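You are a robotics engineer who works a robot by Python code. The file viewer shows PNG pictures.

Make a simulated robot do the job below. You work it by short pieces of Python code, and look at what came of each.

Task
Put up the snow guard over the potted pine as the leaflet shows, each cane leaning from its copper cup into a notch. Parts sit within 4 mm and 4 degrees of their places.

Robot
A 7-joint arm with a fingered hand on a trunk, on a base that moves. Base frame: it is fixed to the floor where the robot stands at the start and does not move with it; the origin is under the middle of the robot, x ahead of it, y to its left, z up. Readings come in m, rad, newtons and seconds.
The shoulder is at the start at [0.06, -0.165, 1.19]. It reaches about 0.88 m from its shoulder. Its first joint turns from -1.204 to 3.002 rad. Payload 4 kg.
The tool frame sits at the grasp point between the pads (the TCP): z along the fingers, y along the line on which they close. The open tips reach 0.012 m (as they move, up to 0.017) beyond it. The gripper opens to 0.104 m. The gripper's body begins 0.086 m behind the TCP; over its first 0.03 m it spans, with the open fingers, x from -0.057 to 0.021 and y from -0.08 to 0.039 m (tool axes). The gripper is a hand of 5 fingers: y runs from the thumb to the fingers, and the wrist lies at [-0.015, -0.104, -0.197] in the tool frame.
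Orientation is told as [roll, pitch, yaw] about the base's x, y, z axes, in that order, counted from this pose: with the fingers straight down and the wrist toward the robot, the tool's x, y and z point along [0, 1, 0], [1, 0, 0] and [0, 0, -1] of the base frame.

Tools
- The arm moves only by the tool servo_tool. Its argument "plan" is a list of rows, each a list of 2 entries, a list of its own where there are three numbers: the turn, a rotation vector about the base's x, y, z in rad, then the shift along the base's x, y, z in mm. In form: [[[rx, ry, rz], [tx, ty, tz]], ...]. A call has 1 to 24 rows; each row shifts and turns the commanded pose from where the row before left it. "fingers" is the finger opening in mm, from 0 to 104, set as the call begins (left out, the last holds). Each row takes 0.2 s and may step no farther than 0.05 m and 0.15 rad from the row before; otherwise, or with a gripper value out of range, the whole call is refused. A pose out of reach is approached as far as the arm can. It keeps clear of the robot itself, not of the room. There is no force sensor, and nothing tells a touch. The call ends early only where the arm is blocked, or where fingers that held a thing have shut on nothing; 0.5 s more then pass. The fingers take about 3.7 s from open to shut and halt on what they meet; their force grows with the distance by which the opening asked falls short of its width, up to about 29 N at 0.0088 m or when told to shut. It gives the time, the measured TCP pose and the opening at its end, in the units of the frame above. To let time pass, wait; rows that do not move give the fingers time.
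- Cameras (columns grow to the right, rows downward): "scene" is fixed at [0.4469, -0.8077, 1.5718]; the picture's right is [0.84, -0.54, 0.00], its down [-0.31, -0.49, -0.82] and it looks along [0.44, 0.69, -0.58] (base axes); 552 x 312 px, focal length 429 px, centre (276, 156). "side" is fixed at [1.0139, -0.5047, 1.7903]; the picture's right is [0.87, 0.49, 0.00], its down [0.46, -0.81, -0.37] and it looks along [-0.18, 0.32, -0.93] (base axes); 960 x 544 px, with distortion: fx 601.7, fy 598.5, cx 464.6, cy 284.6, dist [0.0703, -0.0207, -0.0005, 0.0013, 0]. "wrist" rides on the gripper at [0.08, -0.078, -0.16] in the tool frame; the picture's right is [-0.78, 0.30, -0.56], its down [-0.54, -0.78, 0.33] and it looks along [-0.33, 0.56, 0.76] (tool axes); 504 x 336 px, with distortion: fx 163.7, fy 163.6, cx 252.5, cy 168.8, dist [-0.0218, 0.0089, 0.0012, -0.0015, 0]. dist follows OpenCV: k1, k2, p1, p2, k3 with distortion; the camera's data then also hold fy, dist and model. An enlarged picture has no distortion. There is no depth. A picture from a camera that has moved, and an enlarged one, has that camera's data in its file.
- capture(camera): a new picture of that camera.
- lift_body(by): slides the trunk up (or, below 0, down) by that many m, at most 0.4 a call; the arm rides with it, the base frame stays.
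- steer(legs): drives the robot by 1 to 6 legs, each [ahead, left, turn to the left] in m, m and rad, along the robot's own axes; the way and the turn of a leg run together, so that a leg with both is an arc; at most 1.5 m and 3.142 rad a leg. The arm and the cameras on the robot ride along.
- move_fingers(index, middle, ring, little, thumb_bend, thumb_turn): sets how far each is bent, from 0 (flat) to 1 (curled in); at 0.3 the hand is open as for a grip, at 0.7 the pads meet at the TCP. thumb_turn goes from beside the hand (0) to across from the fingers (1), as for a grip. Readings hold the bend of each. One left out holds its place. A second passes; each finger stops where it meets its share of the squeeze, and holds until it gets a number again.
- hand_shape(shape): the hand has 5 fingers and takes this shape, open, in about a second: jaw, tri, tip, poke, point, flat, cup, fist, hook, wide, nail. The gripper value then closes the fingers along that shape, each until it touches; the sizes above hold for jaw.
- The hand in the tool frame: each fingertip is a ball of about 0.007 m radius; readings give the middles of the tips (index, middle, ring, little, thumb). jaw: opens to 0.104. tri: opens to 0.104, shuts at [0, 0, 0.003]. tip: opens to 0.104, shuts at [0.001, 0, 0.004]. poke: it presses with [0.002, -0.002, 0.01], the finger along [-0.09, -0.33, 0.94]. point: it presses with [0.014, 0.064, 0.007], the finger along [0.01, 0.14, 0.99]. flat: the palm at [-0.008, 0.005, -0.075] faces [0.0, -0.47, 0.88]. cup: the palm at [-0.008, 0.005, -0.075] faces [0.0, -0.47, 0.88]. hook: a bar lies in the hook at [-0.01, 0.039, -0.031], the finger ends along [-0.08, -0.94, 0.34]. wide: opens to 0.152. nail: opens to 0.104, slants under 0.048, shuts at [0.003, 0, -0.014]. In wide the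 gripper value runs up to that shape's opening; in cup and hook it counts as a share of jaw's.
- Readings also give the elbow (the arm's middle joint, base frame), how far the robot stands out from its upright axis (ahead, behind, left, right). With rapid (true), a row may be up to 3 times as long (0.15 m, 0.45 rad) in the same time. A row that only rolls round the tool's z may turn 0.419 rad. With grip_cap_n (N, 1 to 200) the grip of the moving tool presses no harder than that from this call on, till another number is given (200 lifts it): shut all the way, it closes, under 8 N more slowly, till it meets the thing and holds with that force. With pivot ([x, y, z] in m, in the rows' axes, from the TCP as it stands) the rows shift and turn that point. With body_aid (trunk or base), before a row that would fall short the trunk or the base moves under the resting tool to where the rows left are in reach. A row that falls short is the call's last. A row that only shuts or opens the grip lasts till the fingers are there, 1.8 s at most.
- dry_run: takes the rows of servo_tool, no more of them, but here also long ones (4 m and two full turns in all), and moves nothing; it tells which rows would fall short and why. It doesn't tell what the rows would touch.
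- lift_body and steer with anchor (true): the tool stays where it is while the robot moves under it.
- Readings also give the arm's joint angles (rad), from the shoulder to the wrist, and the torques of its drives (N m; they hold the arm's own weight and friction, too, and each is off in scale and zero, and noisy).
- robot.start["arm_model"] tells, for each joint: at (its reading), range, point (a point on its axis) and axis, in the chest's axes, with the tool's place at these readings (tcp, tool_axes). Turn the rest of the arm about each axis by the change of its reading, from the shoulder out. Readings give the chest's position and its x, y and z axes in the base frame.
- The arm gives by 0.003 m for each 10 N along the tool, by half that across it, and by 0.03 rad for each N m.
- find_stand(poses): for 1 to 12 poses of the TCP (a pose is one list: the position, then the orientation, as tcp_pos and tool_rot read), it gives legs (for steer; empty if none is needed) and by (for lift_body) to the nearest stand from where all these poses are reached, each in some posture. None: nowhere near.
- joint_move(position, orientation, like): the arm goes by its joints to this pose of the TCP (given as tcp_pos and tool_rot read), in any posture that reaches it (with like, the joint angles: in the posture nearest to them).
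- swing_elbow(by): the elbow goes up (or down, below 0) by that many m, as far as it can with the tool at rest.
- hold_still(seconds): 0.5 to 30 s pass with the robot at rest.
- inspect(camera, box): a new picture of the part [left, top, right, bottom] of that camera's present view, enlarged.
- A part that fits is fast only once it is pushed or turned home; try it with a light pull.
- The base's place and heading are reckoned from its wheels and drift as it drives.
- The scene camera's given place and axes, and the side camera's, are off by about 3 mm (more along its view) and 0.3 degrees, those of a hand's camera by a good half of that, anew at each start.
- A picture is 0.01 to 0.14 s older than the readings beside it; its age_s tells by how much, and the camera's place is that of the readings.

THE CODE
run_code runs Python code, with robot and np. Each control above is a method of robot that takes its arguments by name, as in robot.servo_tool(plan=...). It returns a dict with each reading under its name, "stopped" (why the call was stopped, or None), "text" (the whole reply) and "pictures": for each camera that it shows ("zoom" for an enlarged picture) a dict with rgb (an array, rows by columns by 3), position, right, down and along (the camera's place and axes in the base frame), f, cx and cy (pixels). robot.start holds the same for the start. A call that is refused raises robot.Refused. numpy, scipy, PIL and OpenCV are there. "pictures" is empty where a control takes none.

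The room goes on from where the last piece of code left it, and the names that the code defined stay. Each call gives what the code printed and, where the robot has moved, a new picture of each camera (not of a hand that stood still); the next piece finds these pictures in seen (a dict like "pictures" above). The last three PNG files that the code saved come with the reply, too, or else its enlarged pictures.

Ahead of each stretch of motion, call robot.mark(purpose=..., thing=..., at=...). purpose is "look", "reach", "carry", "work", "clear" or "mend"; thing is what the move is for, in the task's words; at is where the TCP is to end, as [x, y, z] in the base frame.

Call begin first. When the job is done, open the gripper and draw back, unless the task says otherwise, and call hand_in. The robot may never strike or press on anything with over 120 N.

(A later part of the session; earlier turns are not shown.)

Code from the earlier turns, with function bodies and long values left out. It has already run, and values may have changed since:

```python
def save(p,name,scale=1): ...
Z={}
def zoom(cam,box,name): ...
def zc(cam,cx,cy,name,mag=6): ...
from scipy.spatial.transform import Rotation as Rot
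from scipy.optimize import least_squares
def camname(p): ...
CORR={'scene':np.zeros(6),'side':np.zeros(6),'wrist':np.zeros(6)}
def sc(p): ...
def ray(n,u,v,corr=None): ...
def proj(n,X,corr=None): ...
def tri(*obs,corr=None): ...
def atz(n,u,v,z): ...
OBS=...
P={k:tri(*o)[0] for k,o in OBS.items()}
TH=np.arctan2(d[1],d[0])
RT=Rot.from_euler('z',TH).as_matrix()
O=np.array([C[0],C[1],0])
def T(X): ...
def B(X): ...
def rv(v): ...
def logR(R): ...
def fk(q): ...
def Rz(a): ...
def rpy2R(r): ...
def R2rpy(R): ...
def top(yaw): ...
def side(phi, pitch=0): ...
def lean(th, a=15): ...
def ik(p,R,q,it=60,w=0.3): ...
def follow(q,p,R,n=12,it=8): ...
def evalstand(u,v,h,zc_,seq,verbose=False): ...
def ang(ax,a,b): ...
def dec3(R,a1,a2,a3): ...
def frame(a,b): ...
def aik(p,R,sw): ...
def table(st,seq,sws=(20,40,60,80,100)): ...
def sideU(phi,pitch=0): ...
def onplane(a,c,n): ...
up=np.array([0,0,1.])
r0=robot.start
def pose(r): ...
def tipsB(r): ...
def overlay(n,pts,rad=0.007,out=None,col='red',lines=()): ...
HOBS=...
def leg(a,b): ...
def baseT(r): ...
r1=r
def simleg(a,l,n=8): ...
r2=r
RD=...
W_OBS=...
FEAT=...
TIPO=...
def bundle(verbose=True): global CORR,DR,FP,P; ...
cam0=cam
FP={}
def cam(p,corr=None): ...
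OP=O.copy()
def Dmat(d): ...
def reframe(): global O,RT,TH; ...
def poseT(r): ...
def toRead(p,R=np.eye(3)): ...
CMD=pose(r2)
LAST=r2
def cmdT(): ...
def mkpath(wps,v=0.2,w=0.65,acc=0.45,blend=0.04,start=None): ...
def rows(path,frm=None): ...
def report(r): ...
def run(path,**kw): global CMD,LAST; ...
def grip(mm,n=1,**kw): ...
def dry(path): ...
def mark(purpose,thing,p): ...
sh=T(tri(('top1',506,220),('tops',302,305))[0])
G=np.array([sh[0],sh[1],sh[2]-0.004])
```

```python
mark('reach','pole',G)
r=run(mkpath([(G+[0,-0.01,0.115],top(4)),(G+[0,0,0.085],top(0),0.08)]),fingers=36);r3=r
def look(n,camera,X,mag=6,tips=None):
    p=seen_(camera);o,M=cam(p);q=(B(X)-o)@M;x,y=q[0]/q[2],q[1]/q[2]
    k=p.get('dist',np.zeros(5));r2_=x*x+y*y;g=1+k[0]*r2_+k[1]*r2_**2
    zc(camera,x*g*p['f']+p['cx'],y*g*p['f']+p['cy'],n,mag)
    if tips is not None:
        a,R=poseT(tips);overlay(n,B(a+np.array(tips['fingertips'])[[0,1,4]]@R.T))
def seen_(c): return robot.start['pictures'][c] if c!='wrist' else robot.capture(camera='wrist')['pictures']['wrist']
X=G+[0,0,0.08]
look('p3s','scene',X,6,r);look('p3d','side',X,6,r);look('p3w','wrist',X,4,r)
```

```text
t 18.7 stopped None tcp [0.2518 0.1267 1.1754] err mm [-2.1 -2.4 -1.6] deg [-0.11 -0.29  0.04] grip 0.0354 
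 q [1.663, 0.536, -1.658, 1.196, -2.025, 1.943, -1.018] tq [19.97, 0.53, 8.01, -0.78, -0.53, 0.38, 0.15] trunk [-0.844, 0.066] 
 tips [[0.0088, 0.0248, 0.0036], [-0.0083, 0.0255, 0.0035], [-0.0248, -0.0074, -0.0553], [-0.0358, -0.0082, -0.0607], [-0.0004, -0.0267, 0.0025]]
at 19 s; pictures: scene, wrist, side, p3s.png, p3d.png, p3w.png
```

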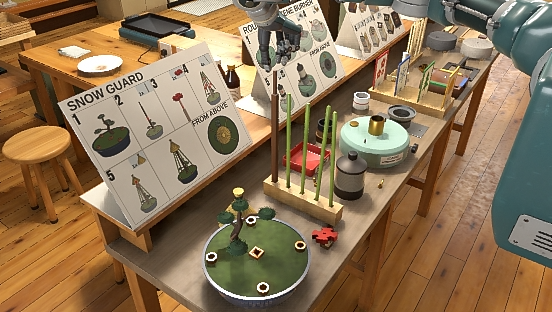

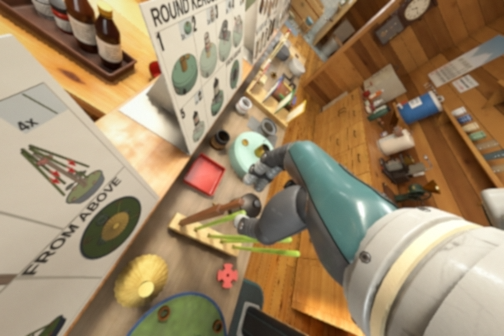

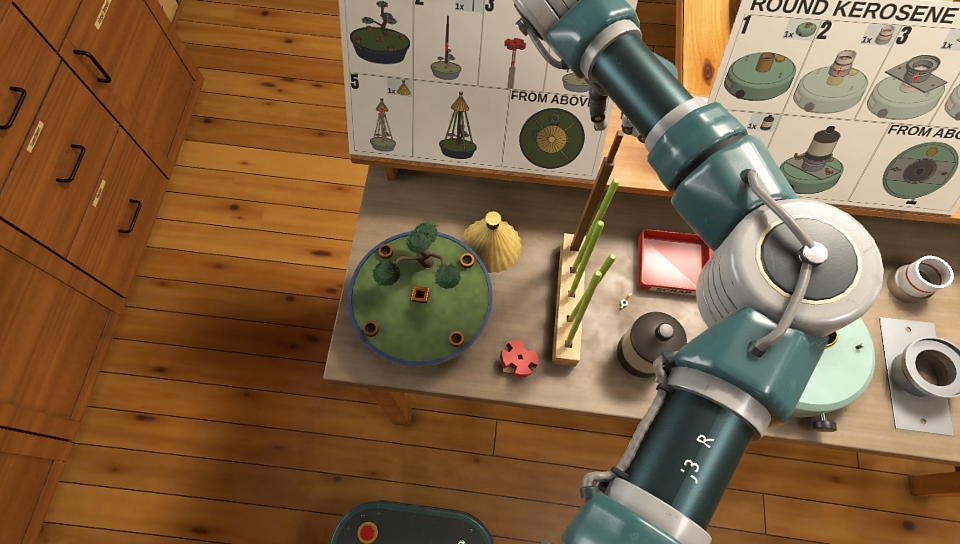

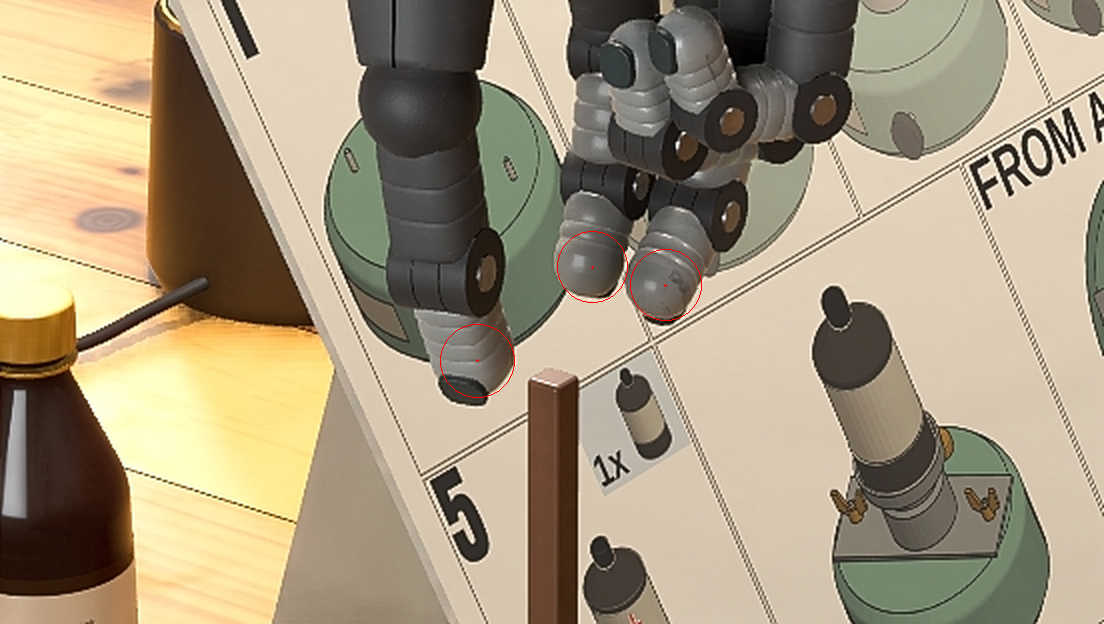

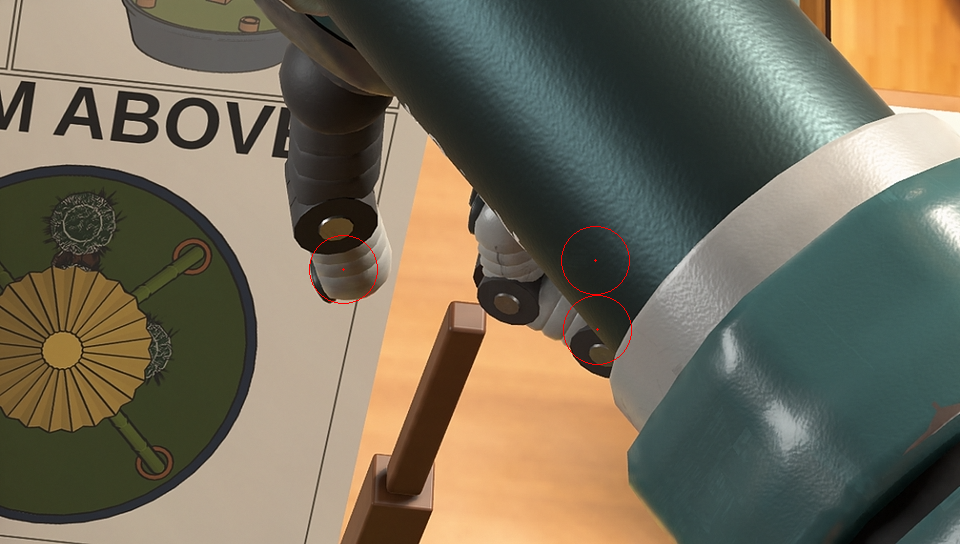

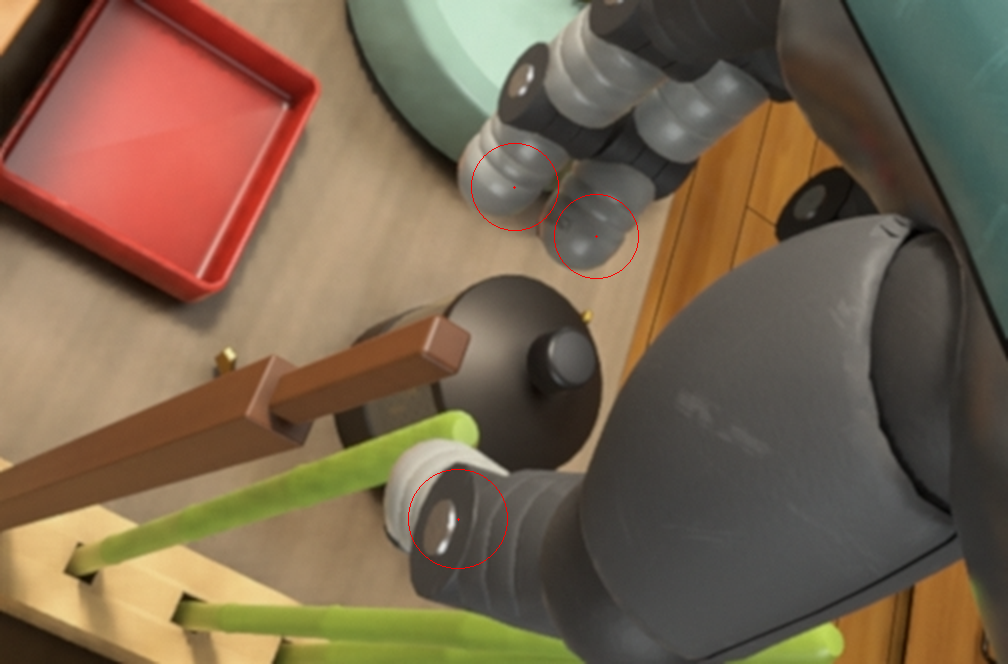

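```python
zc('wrist',215,275,'p3w2',2.6)
p,R=pose(r3);print((Z['p3w']['position']-p)@R,(Z['w2t']['position']-pose(r2)[0])@pose(r2)[1],(Z['h0w']['position']-pose(r0)[0])@pose(r0)[1])
print(Z['p3w']['along']@R,Z['w2t']['along']@pose(r2)[1])
rr=robot.capture(camera='wrist');print(rr['text']);print(r3['text'])
```

```text
[ 0.0825 -0.0763 -0.1599] [ 0.0796 -0.0765 -0.1593] [ 0.0809 -0.0776 -0.1613]
[-0.3344  0.5553  0.7615] [-0.3346  0.5563  0.7607]
taken
time: 18.7
tcp_pos: [0.97, -0.015, 1.1754]
tool_rot: [-0.002, -0.005, 0.365]
grip_width: 0.0354
shape: tri
bend: [0.56, 0.56, 0.95, 0.96, 0.56, 1.0]
fingertips: [[0.0088, 0.0248, 0.0036], [-0.0083, 0.0255, 0.0035], [-0.0248, -0.0074, -0.0553], [-0.0358, -0.0082, -0.0607], [-0.0004, -0.0267, 0.0025]]
joint angles: [1.663, 0.536, -1.658, 1.196, -2.025, 1.943, -1.018]
joint torques: [19.97, 0.53, 8.01, -0.78, -0.53, 0.38, 0.15]
elbow: [1.1387, -0.2525, 1.3778]
joints allow a turn about the tool's z of: [0.873, -1.92]
trunk travel left (down, up): [-0.844, 0.066]
robot x, y, heading: [0.9657, -0.7039, 1.935]
stands out: [0.683, 0.24, 0.24, 0.395]
chest position: [0.9692, -0.7018, 1.3485]
chest axes: [[-0.3566, 0.9343, -0.0034], [-0.9343, -0.3566, 0.0024], [0.0011, 0.004, 1.0]]
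at 19 s; pictures: p3w2.png
```

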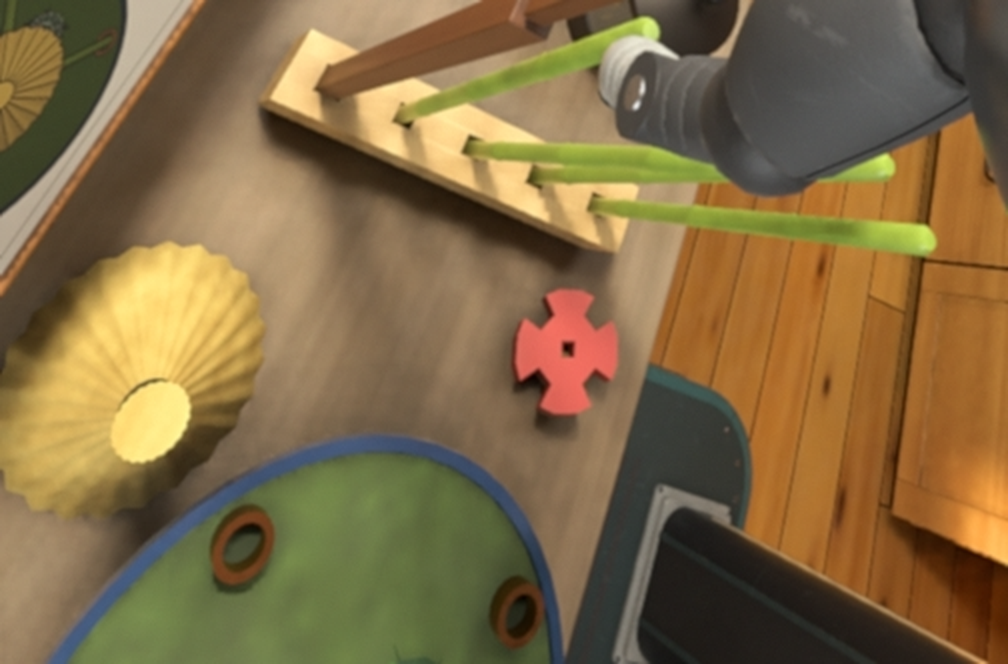

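```python
for n,r_ in (('h0w',r0),('w1p',r1),('w2t',r2),('p3w',r3)):
    x,y,h=r_['robot x, y, heading'];Rb=rv([0,0,h]);c=np.array([x,y,0])
    t,M,_,_=fk(np.array(r_['joint angles']));Ca=np.array(r_['chest axes']).T
    print(n,'cam',(Z[n]['position']-c)@Rb,'tcp',(pose(r_)[0]-c)@Rb,'fk',(Ca@t+r_['chest position']-c)@Rb,'chest',(np.array(r_['chest position'])-c)@Rb,Z[n]['along']@Rb)
```

```text
h0w cam [ 0.3918 -0.1458  1.2544] tcp [ 0.4691 -0.2267  1.0929] fk [ 0.4677 -0.2237  1.0946] chest [0.0041 0.0008 1.1894] [ 0.5539 -0.3349 -0.7622]
w1p cam [ 0.3919 -0.1511  1.4158] tcp [ 0.4691 -0.2319  1.2534] fk [ 0.4662 -0.2281  1.2544] chest [ 0.0026 -0.0041  1.3492] [ 0.5531 -0.3327 -0.7638]
w2t cam [ 0.39   -0.1509  1.4139] tcp [ 0.4661 -0.2302  1.2542] fk [ 0.4643 -0.2264  1.2545] chest [ 0.0003 -0.0041  1.3498] [ 0.554  -0.3331 -0.763 ]
p3w cam [ 0.7249 -0.1722  1.3348] tcp [ 0.6422 -0.2494  1.1754] fk [ 0.6405 -0.2478  1.1763] chest [ 0.0007 -0.004   1.3485] [-0.3355 -0.5594 -0.758 ]
at 19 s; pictures: none, as the robot has not moved
```

```python
MP=np.array([0.08,-0.078,-0.16])
Ms=[pose(r_)[1].T@np.array([Z[n]['right'],Z[n]['down'],Z[n]['along']]).T for n,r_ in (('h0w',r0),('w1p',r1),('w2t',r2),('p3w',r3))]
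MR=Rot.from_matrix(Ms).mean().as_matrix();print([np.degrees(logR(m@MR.T)).round(2) for m in Ms])
def remount(n,p,R):
    z=dict(Z[n]);z['position']=p+R@MP;M=R@MR;z['right'],z['down'],z['along']=M.T;Z[n]=z
def addreading(r_,pics):
    RD.append(dict(r=r_,stand=2,pics=pics))
    for n in pics: remount(n,*pose(r_))
    return len(RD)-1
for d in RD:
    for n in d['pics']: remount(n,*pose(d['r']))
i=addreading(r3,['p3w','p3w2'])
OBS['rack1']=OBS['rack1'][:2]
for k,o in {'poletop':('p3w',445,345),'cane1':('p3w',465,430),'captop':('p3w2',150,422),'cupNE':('p3w2',240,547),'cupSE':('p3w2',517.5,614),'colh':('p3w2',568,349),'rack3':('p3w2',267,96)}.items(): OBS[k].append(o)
TIPO+=[(i,0,('p3s',590,264)),(i,1,('p3s',661,286)),(i,4,('p3s',473,360)),(i,4,('p3d',350,266)),(i,0,('p3w',499,178)),(i,1,('p3w',583,230))]
import inspect as _i
def truepose(i,nz):
    p,R=pose(RD[i]['r']);A,t=Dmat(DR[RD[i]['stand']]);return T(A@(p+nz[i][:3])+t),RT.T@A@rv(nz[i][3:])@R
nz=bundle();reframe()
p,R=truepose(i,nz);c,C_=cmdT();print('true',p,'cmd',c,np.degrees(logR(R@C_.T)),np.degrees(logR(R@top(0).T)))
sh=T(tri(('top1',506,220),('tops',302,305))[0]);print('shoulder',sh,T(P['poletop']),T(P['cupNE']),T(P['rack1b']))
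h=np.array([onplane(('top1',*x),sh,up) for x in [(478,191),(538,195),(535,249),(475,245)]]);d=h-np.roll(h,1,0);print(np.degrees(np.arctan2(d[:,1],d[:,0])))
```

```text
[array([ 0.05, -0.01,  0.01]), array([-0.04,  0.01, -0.1 ]), array([-0.07,  0.04,  0.12]), array([ 0.06, -0.04, -0.02])]
cost 30.144545034322288 
 {'scene': array([ 0.0034,  0.001 ,  0.0014,  0.0005, -0.0028,  0.0007]), 'side': array([-0.0038,  0.0019, -0.0012, -0.0001,  0.001 , -0.0027]), 'wrist': array([-0.001 , -0.0022, -0.0013,  0.0008,  0.0017, -0.0013])} 
drift [[ 0.0005 -0.0015 -0.0001]
 [-0.0037 -0.0006  0.0057]
 [-0.0115 -0.005   0.0228]] 
noise [[ 0.0271 -0.0803  0.1842  0.1664 -0.7534 -0.2633]
 [-0.0045 -0.0007 -0.0819  0.0216 -0.1657  0.0336]
 [-0.001  -0.2924 -0.1655  1.4668 -0.0059 -0.2588]
 [-0.0127  0.2862  0.0601 -0.9885  1.0326  0.4473]]
[('tj', 'h0w', array([-2.1,  3.5])), ('tip4', 'h2s', array([ 5.3, -0.5])), ('tip4', 'h2e', array([-4.5, -3.8])), ('tip0', 'h2d', array([-5.7,  2.5])), ('tip0', 'w2t', array([-2.7,  4.5])), ('tip4', 'w2t', array([ 3.3, -1.9])), ('tip1', 'w2t', array([-1.8,  4.7])), ('tip1', 'p3s', array([ 3.1, -2.7])), ('tip4', 'p3d', array([-3.6,  0.4]))]
true [0.2521 0.1276 1.1755] cmd [0.2541 0.1297 1.177 ] [-0.1468 -0.2107  0.0648] [-0.1465 -0.2109 -0.0958]
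shoulder [0.2537 0.1291 1.096 ] [0.2535 0.129  1.1582] [0.0705 0.0705 0.8529] [ 0.2347 -0.0748  0.7818]
[  89.604     2.5924  -90.743  -177.3771]
at 19 s; pictures: none, as the robot has not moved
```

```python
G=np.array([sh[0],sh[1],sh[2]-0.003])
r=run(mkpath([(G+[0.0013,0.0013,0.001],top(0.5))],v=0.09),fingers=24)
def look(n,camera,X,mag=6,tips=None):
    if camera=='wrist':
        a,R=poseT(LAST);q=(np.asarray(X)-a-R@MP)@(R@MR);p=robot.start['pictures']['wrist']
    else:
        p=robot.start['pictures'][camera];o,M=cam(p);q=(B(X)-o)@M
    x,y=q[0]/q[2],q[1]/q[2];k=p.get('dist',np.zeros(5));r2_=x*x+y*y;g=1+k[0]*r2_+k[1]*r2_**2
    zc(camera,x*g*p['f']+p['cx'],y*g*p['f']+p['cy'],n,mag)
    if camera=='wrist': remount(n,*pose(LAST))
    if tips is not None:
        a,R=poseT(tips);overlay(n,B(a+np.array(tips['fingertips'])[[0,1,4]]@R.T))
X=G+[0,0,0.02]
look('p4s','scene',X,6,r);look('p4d','side',X,6,r);look('p4w','wrist',X,4,r)
```

```text
t 20.4 stopped None tcp [0.2532 0.1281 1.0929] err mm [-1.9 -2.4 -1.1] deg [-0.11 -0.17 -0.05] grip 0.0235 
 q [1.611, 0.515, -1.836, 1.182, -1.962, 1.756, -0.923] tq [20.13, 0.87, 7.73, -1.29, -0.57, 0.41, 0.07] trunk [-0.844, 0.066] 
 tips [[0.0088, 0.0191, 0.0031], [-0.0079, 0.0195, 0.0036], [-0.0248, -0.0074, -0.0553], [-0.0367, -0.0083, -0.0619], [-0.0004, -0.0197, 0.0034]]
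at 20 s; pictures: scene, wrist, side, p4s.png, p4d.png, p4w.png
```

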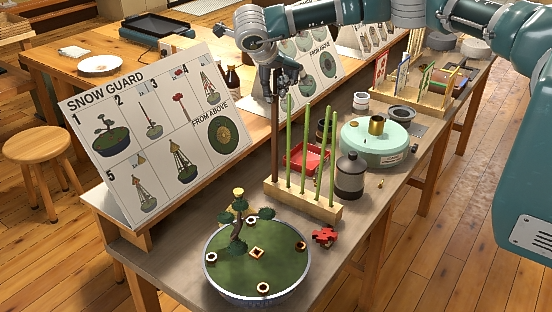

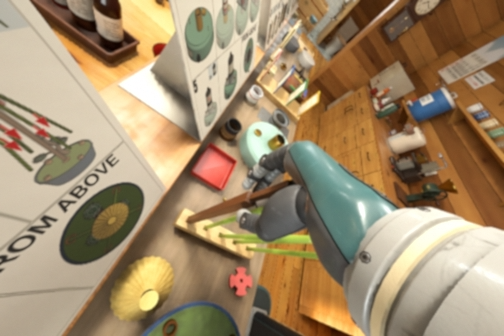

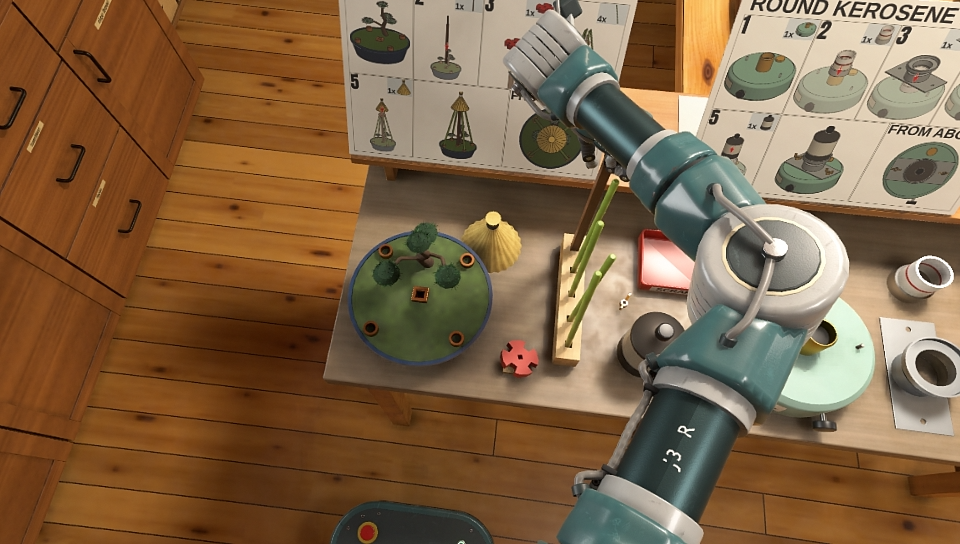

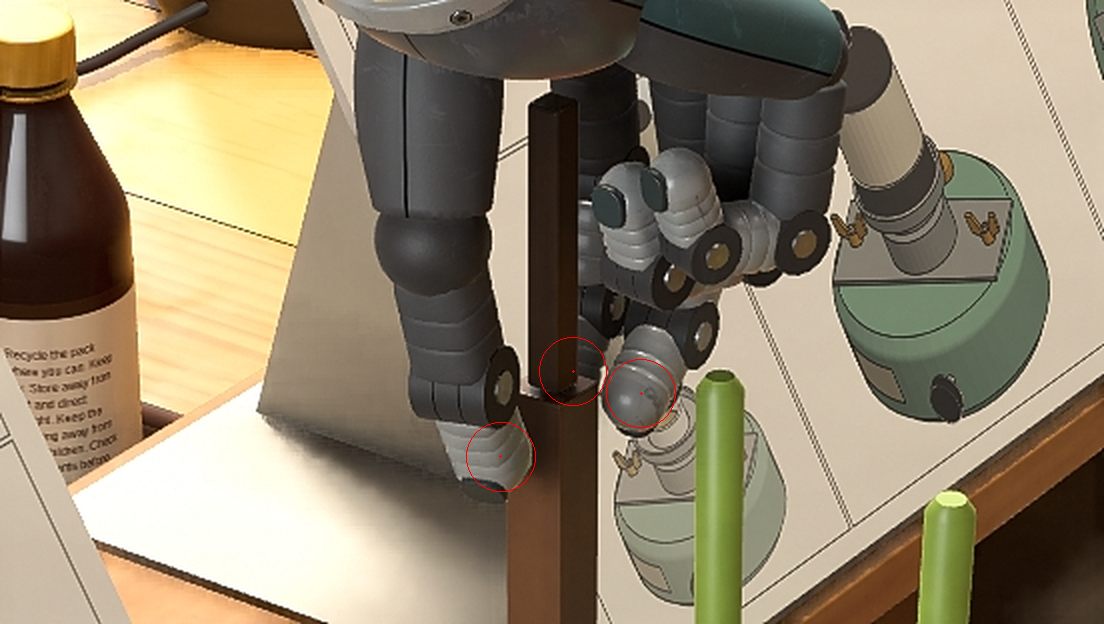

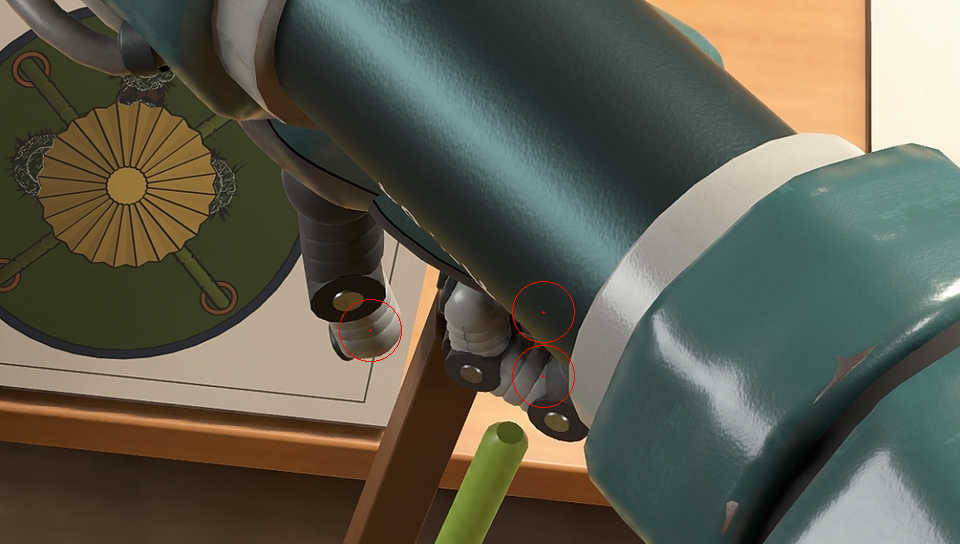

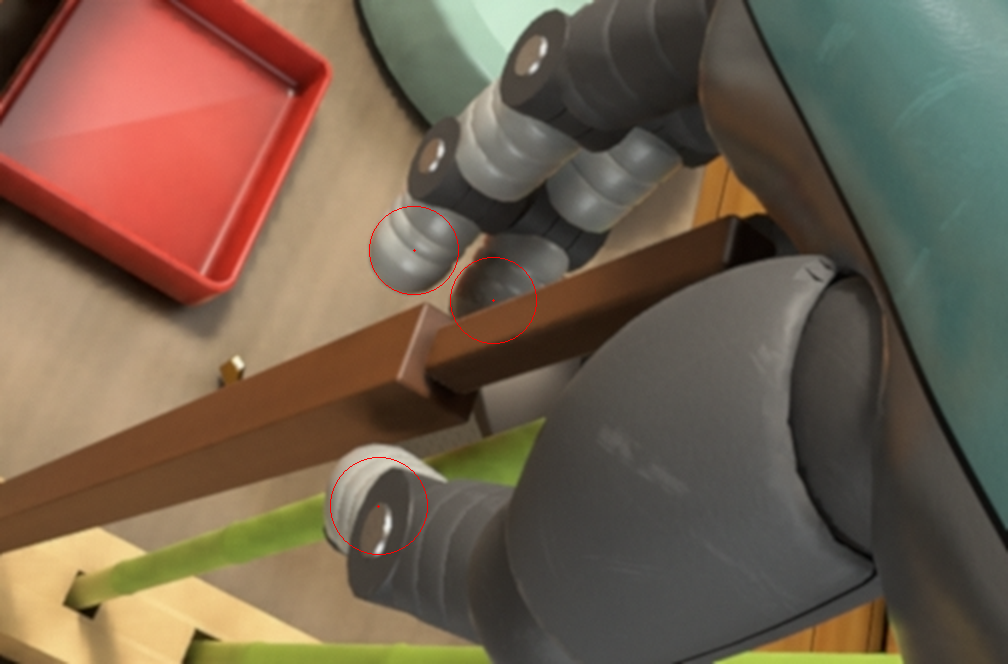

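```python
def wray(n,u,v):   # wrist ray in the tool frame
    p=Z[n];c=CORR['wrist'];d=MR@rv(c[3:])@np.array([(u/2-p['cx'])/p['f'],(v/2-p['cy'])/p['f'],1]);return MP+MR@c[:3],d/np.linalg.norm(d)
def wat(n,u,v,ax,val):
    o,d=wray(n,u,v);return o+d*(val-o[ax])/d[ax]
s=wat('p4w',449,361,2,-0.003);print(s)
assert np.abs(s[:2]).max()<0.002
r=grip(0,grip_cap_n=16)
look('p5s','scene',X,6,r);look('p5d','side',X,6,r);look('p5w','wrist',X,4,r)
```

```text
[-0.0002  0.0027 -0.003 ]
Traceback (most recent call last):
  File "code31", line 6, in <module>
    assert np.abs(s[:2]).max()<0.002
           ^^^^^^^^^^^^^^^^^^^^^^^^^
AssertionError
at 20 s; pictures: none, as the robot has not moved
```

```python
c,C_=cmdT()
r=run([(c+[0.0013,0.0003,0],C_)]*7,fingers=0,grip_cap_n=16)
look('p5s','scene',X,6,r);look('p5d','side',X,6,r);look('p5w','wrist',X,4,r)
```

```text
t 22.2 stopped None tcp [0.2542 0.1296 1.0925] err mm [-2.2 -1.1 -1.5] deg [-0.05 -0.4  -0.11] grip 0.0084 
 q [1.611, 0.518, -1.838, 1.183, -1.963, 1.756, -0.925] tq [19.8, 0.29, 7.74, -1.27, -0.52, 0.38, 0.1] trunk [-0.844, 0.066] 
 tips [[0.0096, 0.0089, 0.0043], [-0.0096, 0.0108, 0.0029], [-0.025, -0.0071, -0.0622], [-0.0364, -0.0082, -0.0676], [-0.0011, -0.0135, 0.0029]]
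at 22 s; pictures: scene, wrist, side, p5s.png, p5d.png, p5w.png
```

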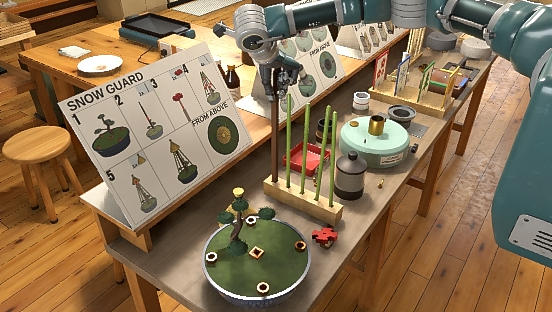

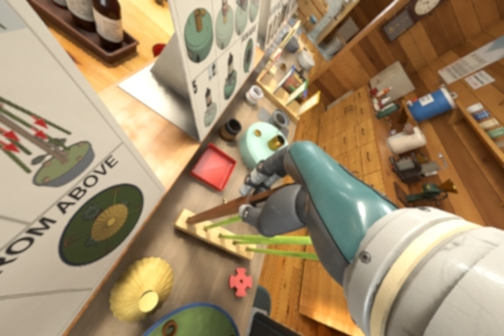

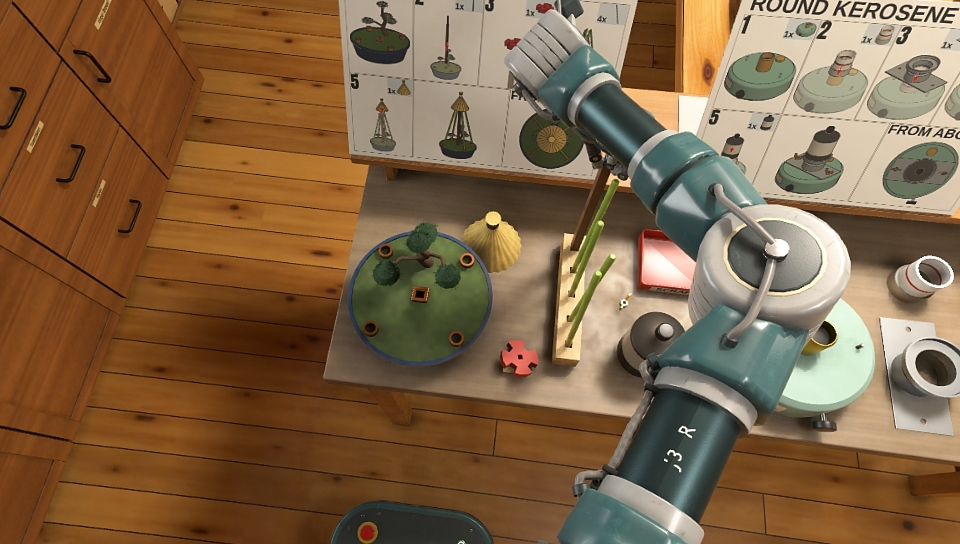

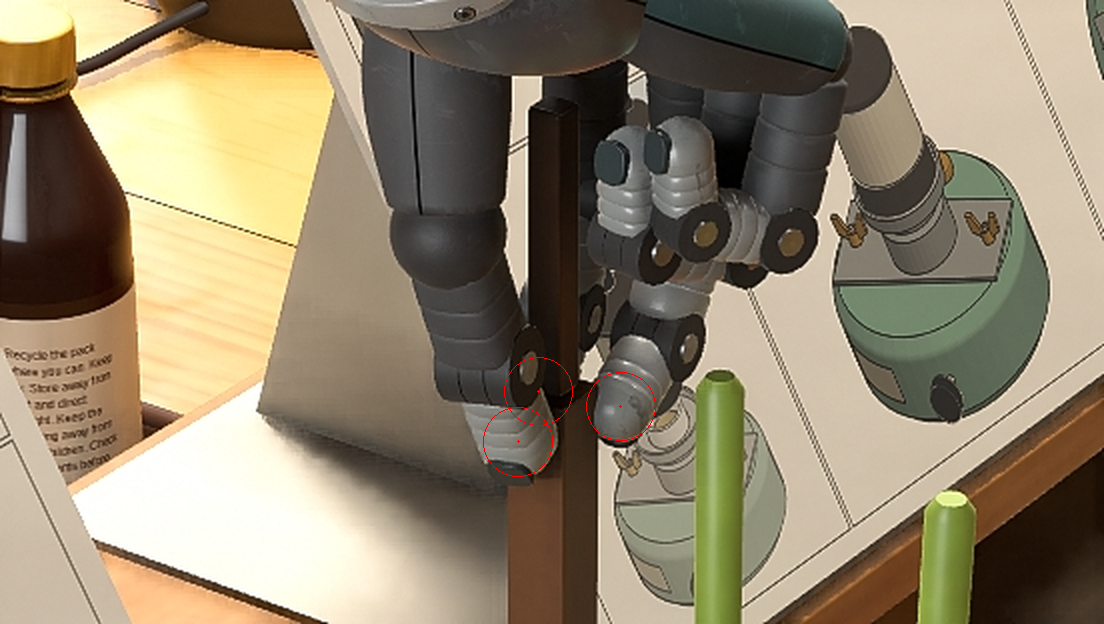

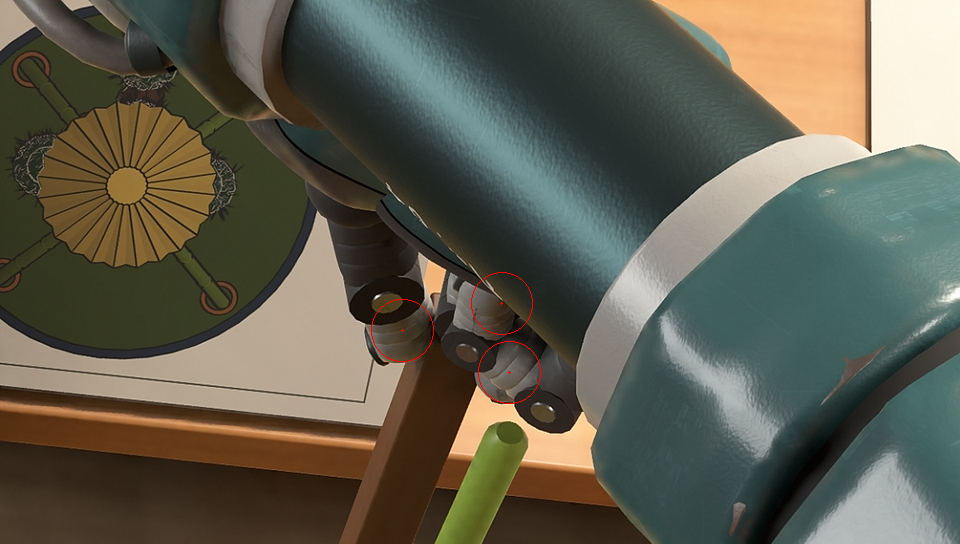

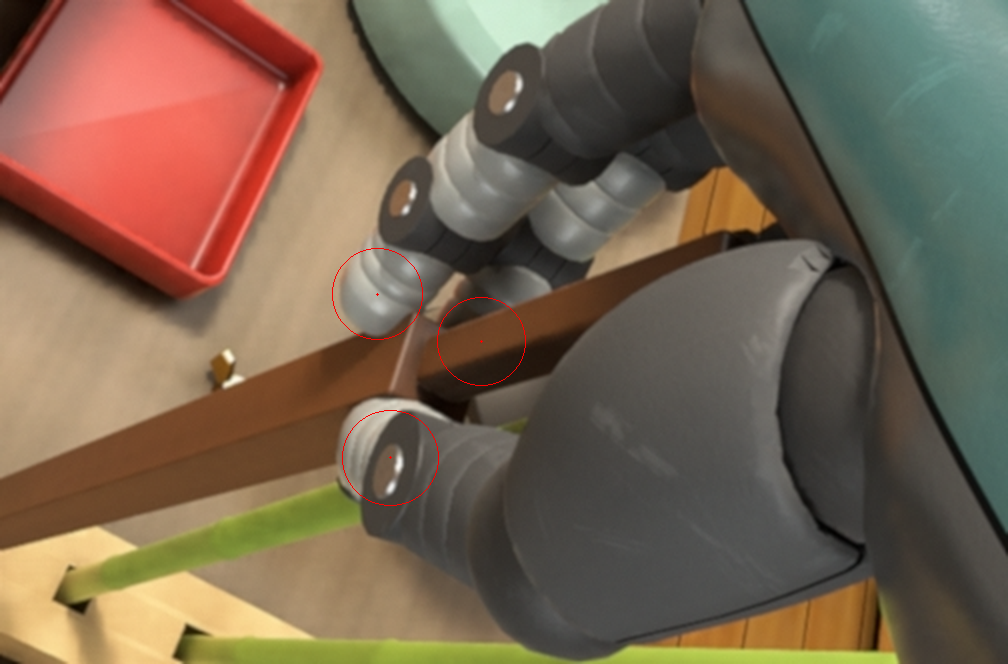

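```python
mark('carry','pole',[0,0,1.115])
c,C_=cmdT()
r=run(mkpath([(c+[0,0,0.045],C_,0.05),(c+[0,0,0.08],C_,0.1)],acc=0.25))
Xb=np.array([0.254,0.129,0.87]);Xt=c+[0,0,0.09]
look('p6s','scene',Xb,6);look('p6d','side',Xb,6);look('p6t','scene',Xt,6)
```

```text
t 24.1 stopped None tcp [0.255  0.1293 1.1744] err mm [-1.3 -1.4  0.4] deg [-0.06 -0.29 -0.11] grip 0.0084 
 q [1.738, 0.531, -1.801, 1.201, -1.92, 1.868, -0.993] tq [19.43, -0.11, 7.89, -1.38, -0.52, 0.37, 0.02] trunk [-0.844, 0.066] 
 tips [[0.0096, 0.0089, 0.0043], [-0.0096, 0.0108, 0.0029], [-0.0256, -0.0042, -0.0668], [-0.0361, -0.0047, -0.0711], [-0.0011, -0.0135, 0.0029]]
at 24 s; pictures: scene, wrist, side, p6s.png, p6d.png, p6t.png
```

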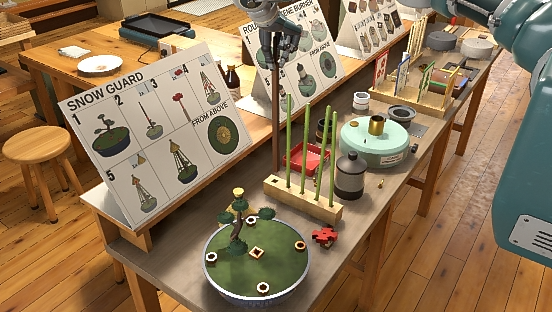

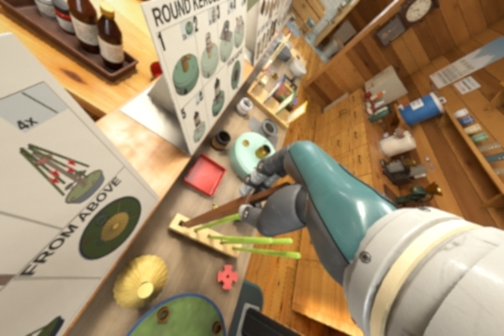

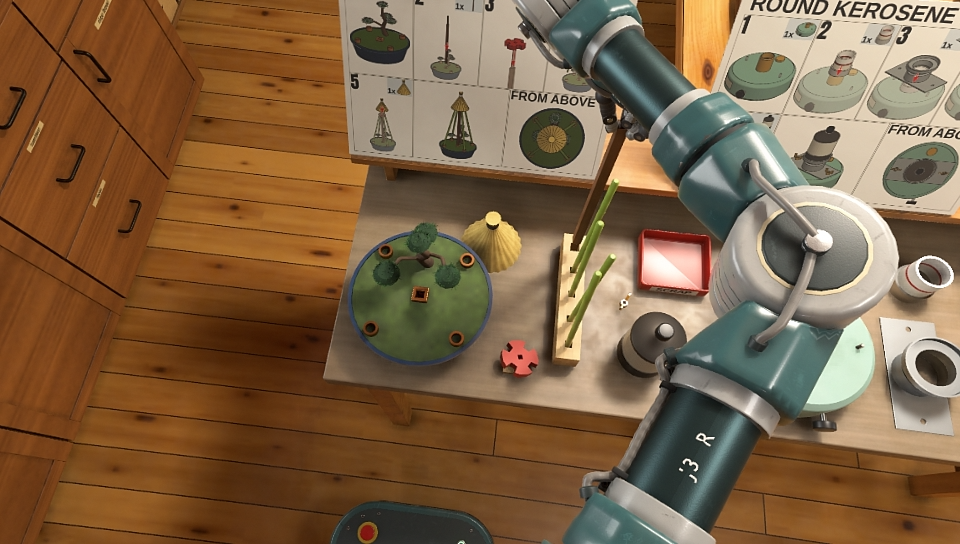

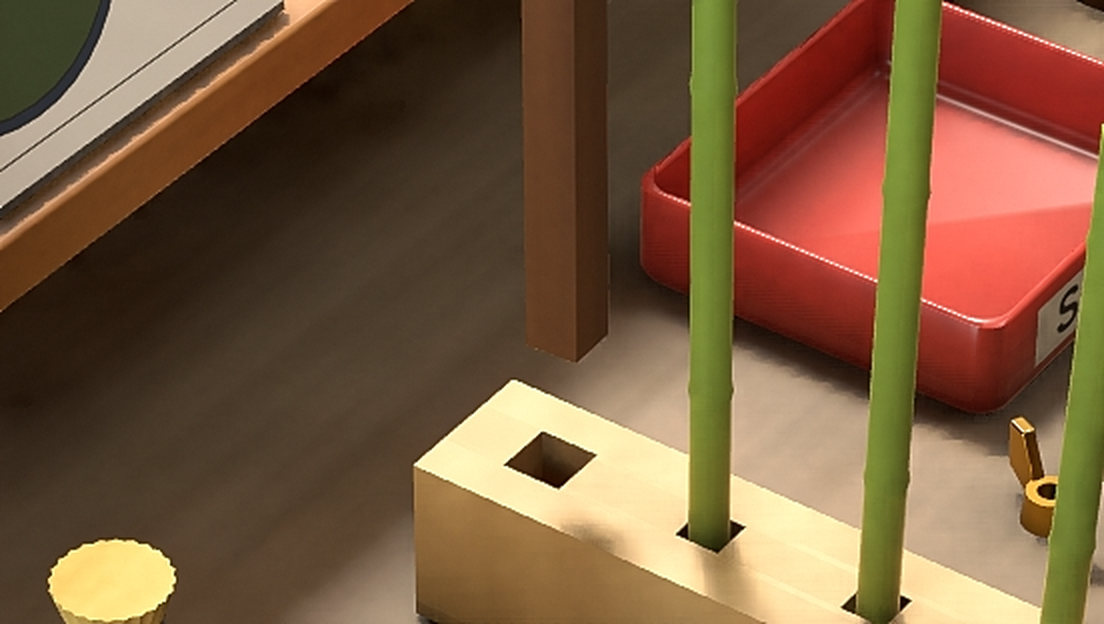

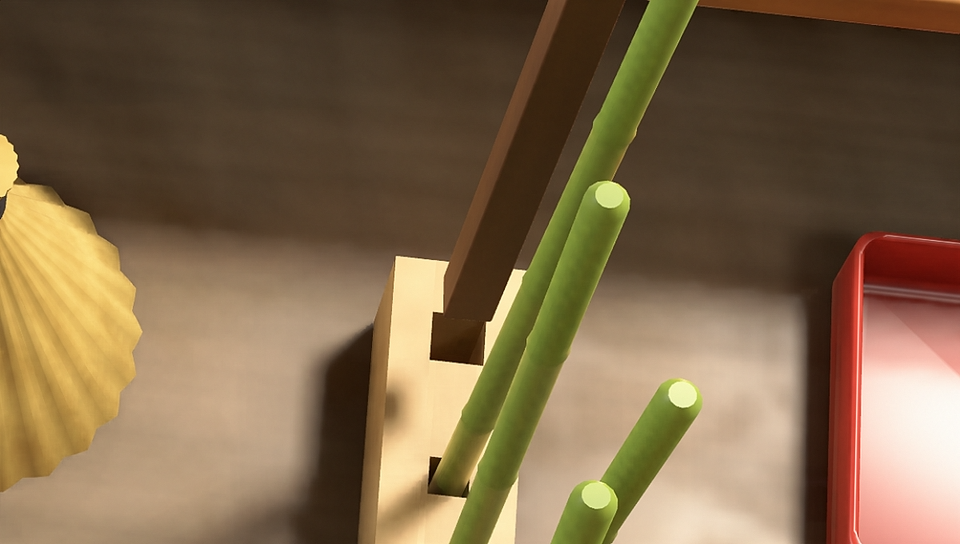

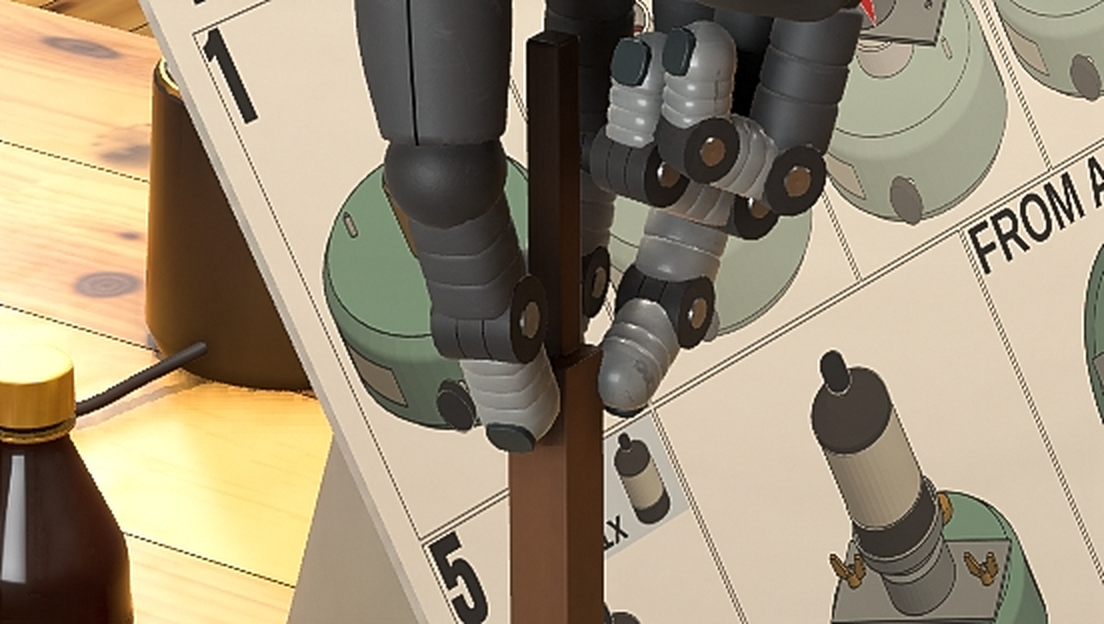

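```python
def fitpole(obs,topT,x0):
    def res(x):
        Rr=rv([x[3],x[4],0])@rv([0,0,x[5]]);out=[]
        for n,loc,u,v in obs: out.extend(proj(n,B(x[:3]+Rr@np.array(loc)))-[u,v])
        if topT is not None:
            ax=Rr[:,2];q=x[:3]+ax*(topT[2]-x[2])/ax[2];out.extend((q-topT)[:2]/0.001)
        return out
    s=least_squares(res,np.r_[x0,0,0,0],x_scale=.001);print('foot',s.x[:3],'rot deg',np.degrees(s.x[3:]).round(2),'res',s.fun.round(1));return s.x[:3],rv([s.x[3],s.x[4],0])@rv([0,0,s.x[5]])
a=0.007;p,R=poseT(r)
ft,Rp=fitpole([('p6s',(-a,a,0),528,348),('p6s',(-a,-a,0),577,363),('p6s',(a,-a,0),608,334),('p6d',(-a,a,0),444,277),('p6d',(-a,-a,0),446,318),('p6d',(a,-a,0),491,321)],p+R@[0,-0.001,0],Xb)
c,C_=cmdT();fh=C_.T@(ft-c);Rh=C_.T@Rp
def handfor(foot,Rpole): Rt=Rpole@Rh.T;return np.array(foot)-Rt@fh,Rt
SK=np.mean([T(P['sock_'+k]) for k in 'abcd'],0);print(SK,fh)
wps=[handfor([0.20,0.10,0.885],Rz(15)),handfor([0.11,-0.035,0.895],Rz(55)),handfor([0.02,-0.06,0.89],Rz(85)),(*handfor([0,-0.003,0.875],Rz(90)),0.1),(*handfor([0,0,0.86],Rz(90)),0.05)]
path=mkpath(wps,v=0.16,acc=0.3);feet=np.array([p+R@fh for p,R in path]);print(len(path),'min dist to right pad',np.linalg.norm(feet[:,:2]-[0.049,0.006],axis=1).min())
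assert abs(ft[2]-0.868)<0.012
r=run(path)
look('p7s','scene',[0,0,0.865],6);look('p7d','side',[0,0,0.865],6);look('p7t','scene',cmdT()[0]+[0,0,0.015],6)
```

```text
foot [0.2507 0.1225 0.8666] rot deg [-1.31  0.64  4.46] res [-2.5 -1.1  1.6  2.1  1.8 -0.4 -0.9 -2.1 -1.8  0.7  2.6  0.1  0.1  0.3]
[0.0003 0.0001 0.8483] [-0.0081 -0.0057  0.3074]
19 min dist to right pad 0.049365980188789925
time: 25.9
tcp_pos: [0.913, -0.1361, 1.1976]
tool_rot: [0.022, -0.01, 0.905]
grip_width: 0.0001
shape: tri
bend: [0.71, 0.71, 0.96, 0.97, 0.71, 1.0]
fingertips: [[0.0083, 0.003, 0.0036], [-0.0092, 0.0034, 0.0032], [-0.0242, -0.0073, -0.057], [-0.0353, -0.0078, -0.0636], [-0.0007, -0.0039, 0.0019]]
joint angles: [1.929, 0.63, -1.885, 1.85, -1.869, 1.772, -0.96]
joint torques: [16.04, -1.45, 8.87, -2.29, -0.5, 0.41, 0.07]
elbow: [1.175, -0.2724, 1.442]
joints allow a turn about the tool's z of: [4.363, -1.745]
trunk travel left (down, up): [-0.844, 0.066]
robot x, y, heading: [0.9657, -0.7039, 1.935]
stands out: [0.589, 0.24, 0.24, 0.425]
chest position: [0.9693, -0.7023, 1.3482]
chest axes: [[-0.3565, 0.9343, -0.003], [-0.9343, -0.3565, 0.0023], [0.0011, 0.0036, 1.0]]
stopped in row 7: the held thing left the tool; the commanded pose is now the measured one
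t 25.9 stopped stopped in row 7: the held thing left the tool; the commanded pose is now the measured one tcp [0.1554 0.0347 1.1976] err mm [156.3  32.4  30. ] deg [ -0.1    0.   -55.21] grip 0.0001 
 q [1.929, 0.63, -1.885, 1.85, -1.869, 1.772, -0.96] tq [16.04, -1.45, 8.87, -2.29, -0.5, 0.41, 0.07] trunk [-0.844, 0.066] 
 tips [[0.0083, 0.003, 0.0036], [-0.0092, 0.0034, 0.0032], [-0.0242, -0.0073, -0.057], [-0.0353, -0.0078, -0.0636], [-0.0007, -0.0039, 0.0019]]
Traceback (most recent call last):
  File "code34", line 17, in <module>
    r=run(path)
  File "code25", line 51, in run
    print(r['text']);report(r);CMD=pose(r);raise RuntimeError('stopped')
                                           ^^^^^^^^^^^^^^^^^^^^^^^^^^^^^
RuntimeError: stopped
at 26 s; pictures: scene, wrist, side
```

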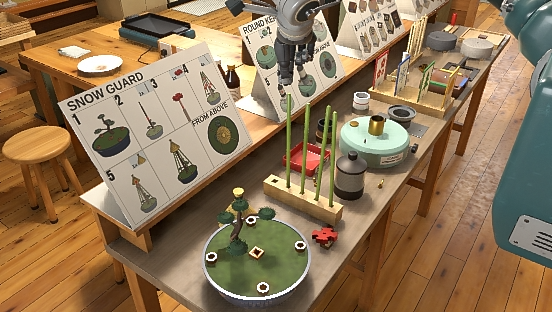

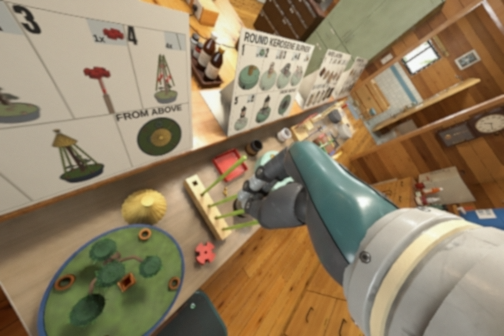

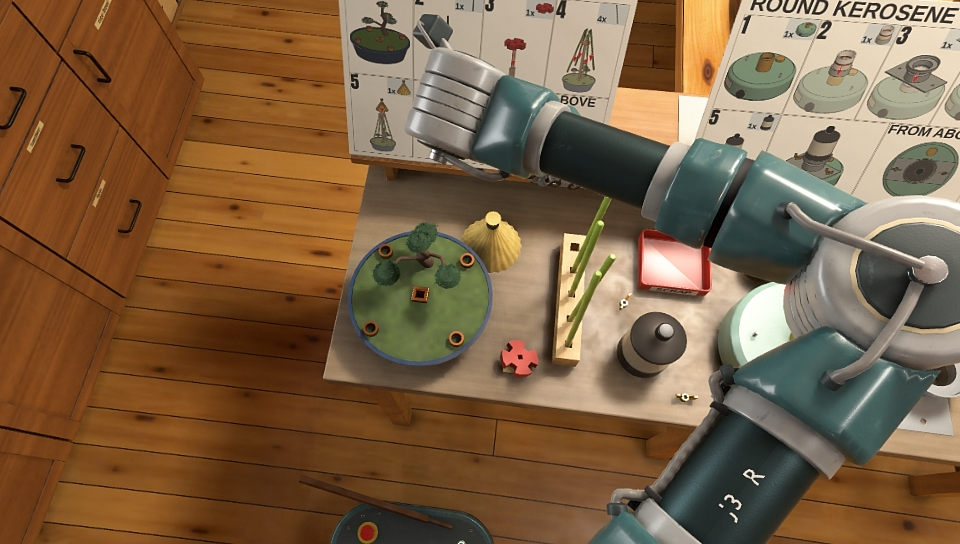

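```python
zoom('side',[0,0,960,544],'m0');zc('side',380,500,'m1',3.5)
zoom('wrist',[0,0,504,336],'m2');save(Z['m2'],'m2.png',2)
print(robot.capture(camera='scene')['text'])
```

```text
taken
at 27 s; pictures: m0.png, m1.png, m2.png
```

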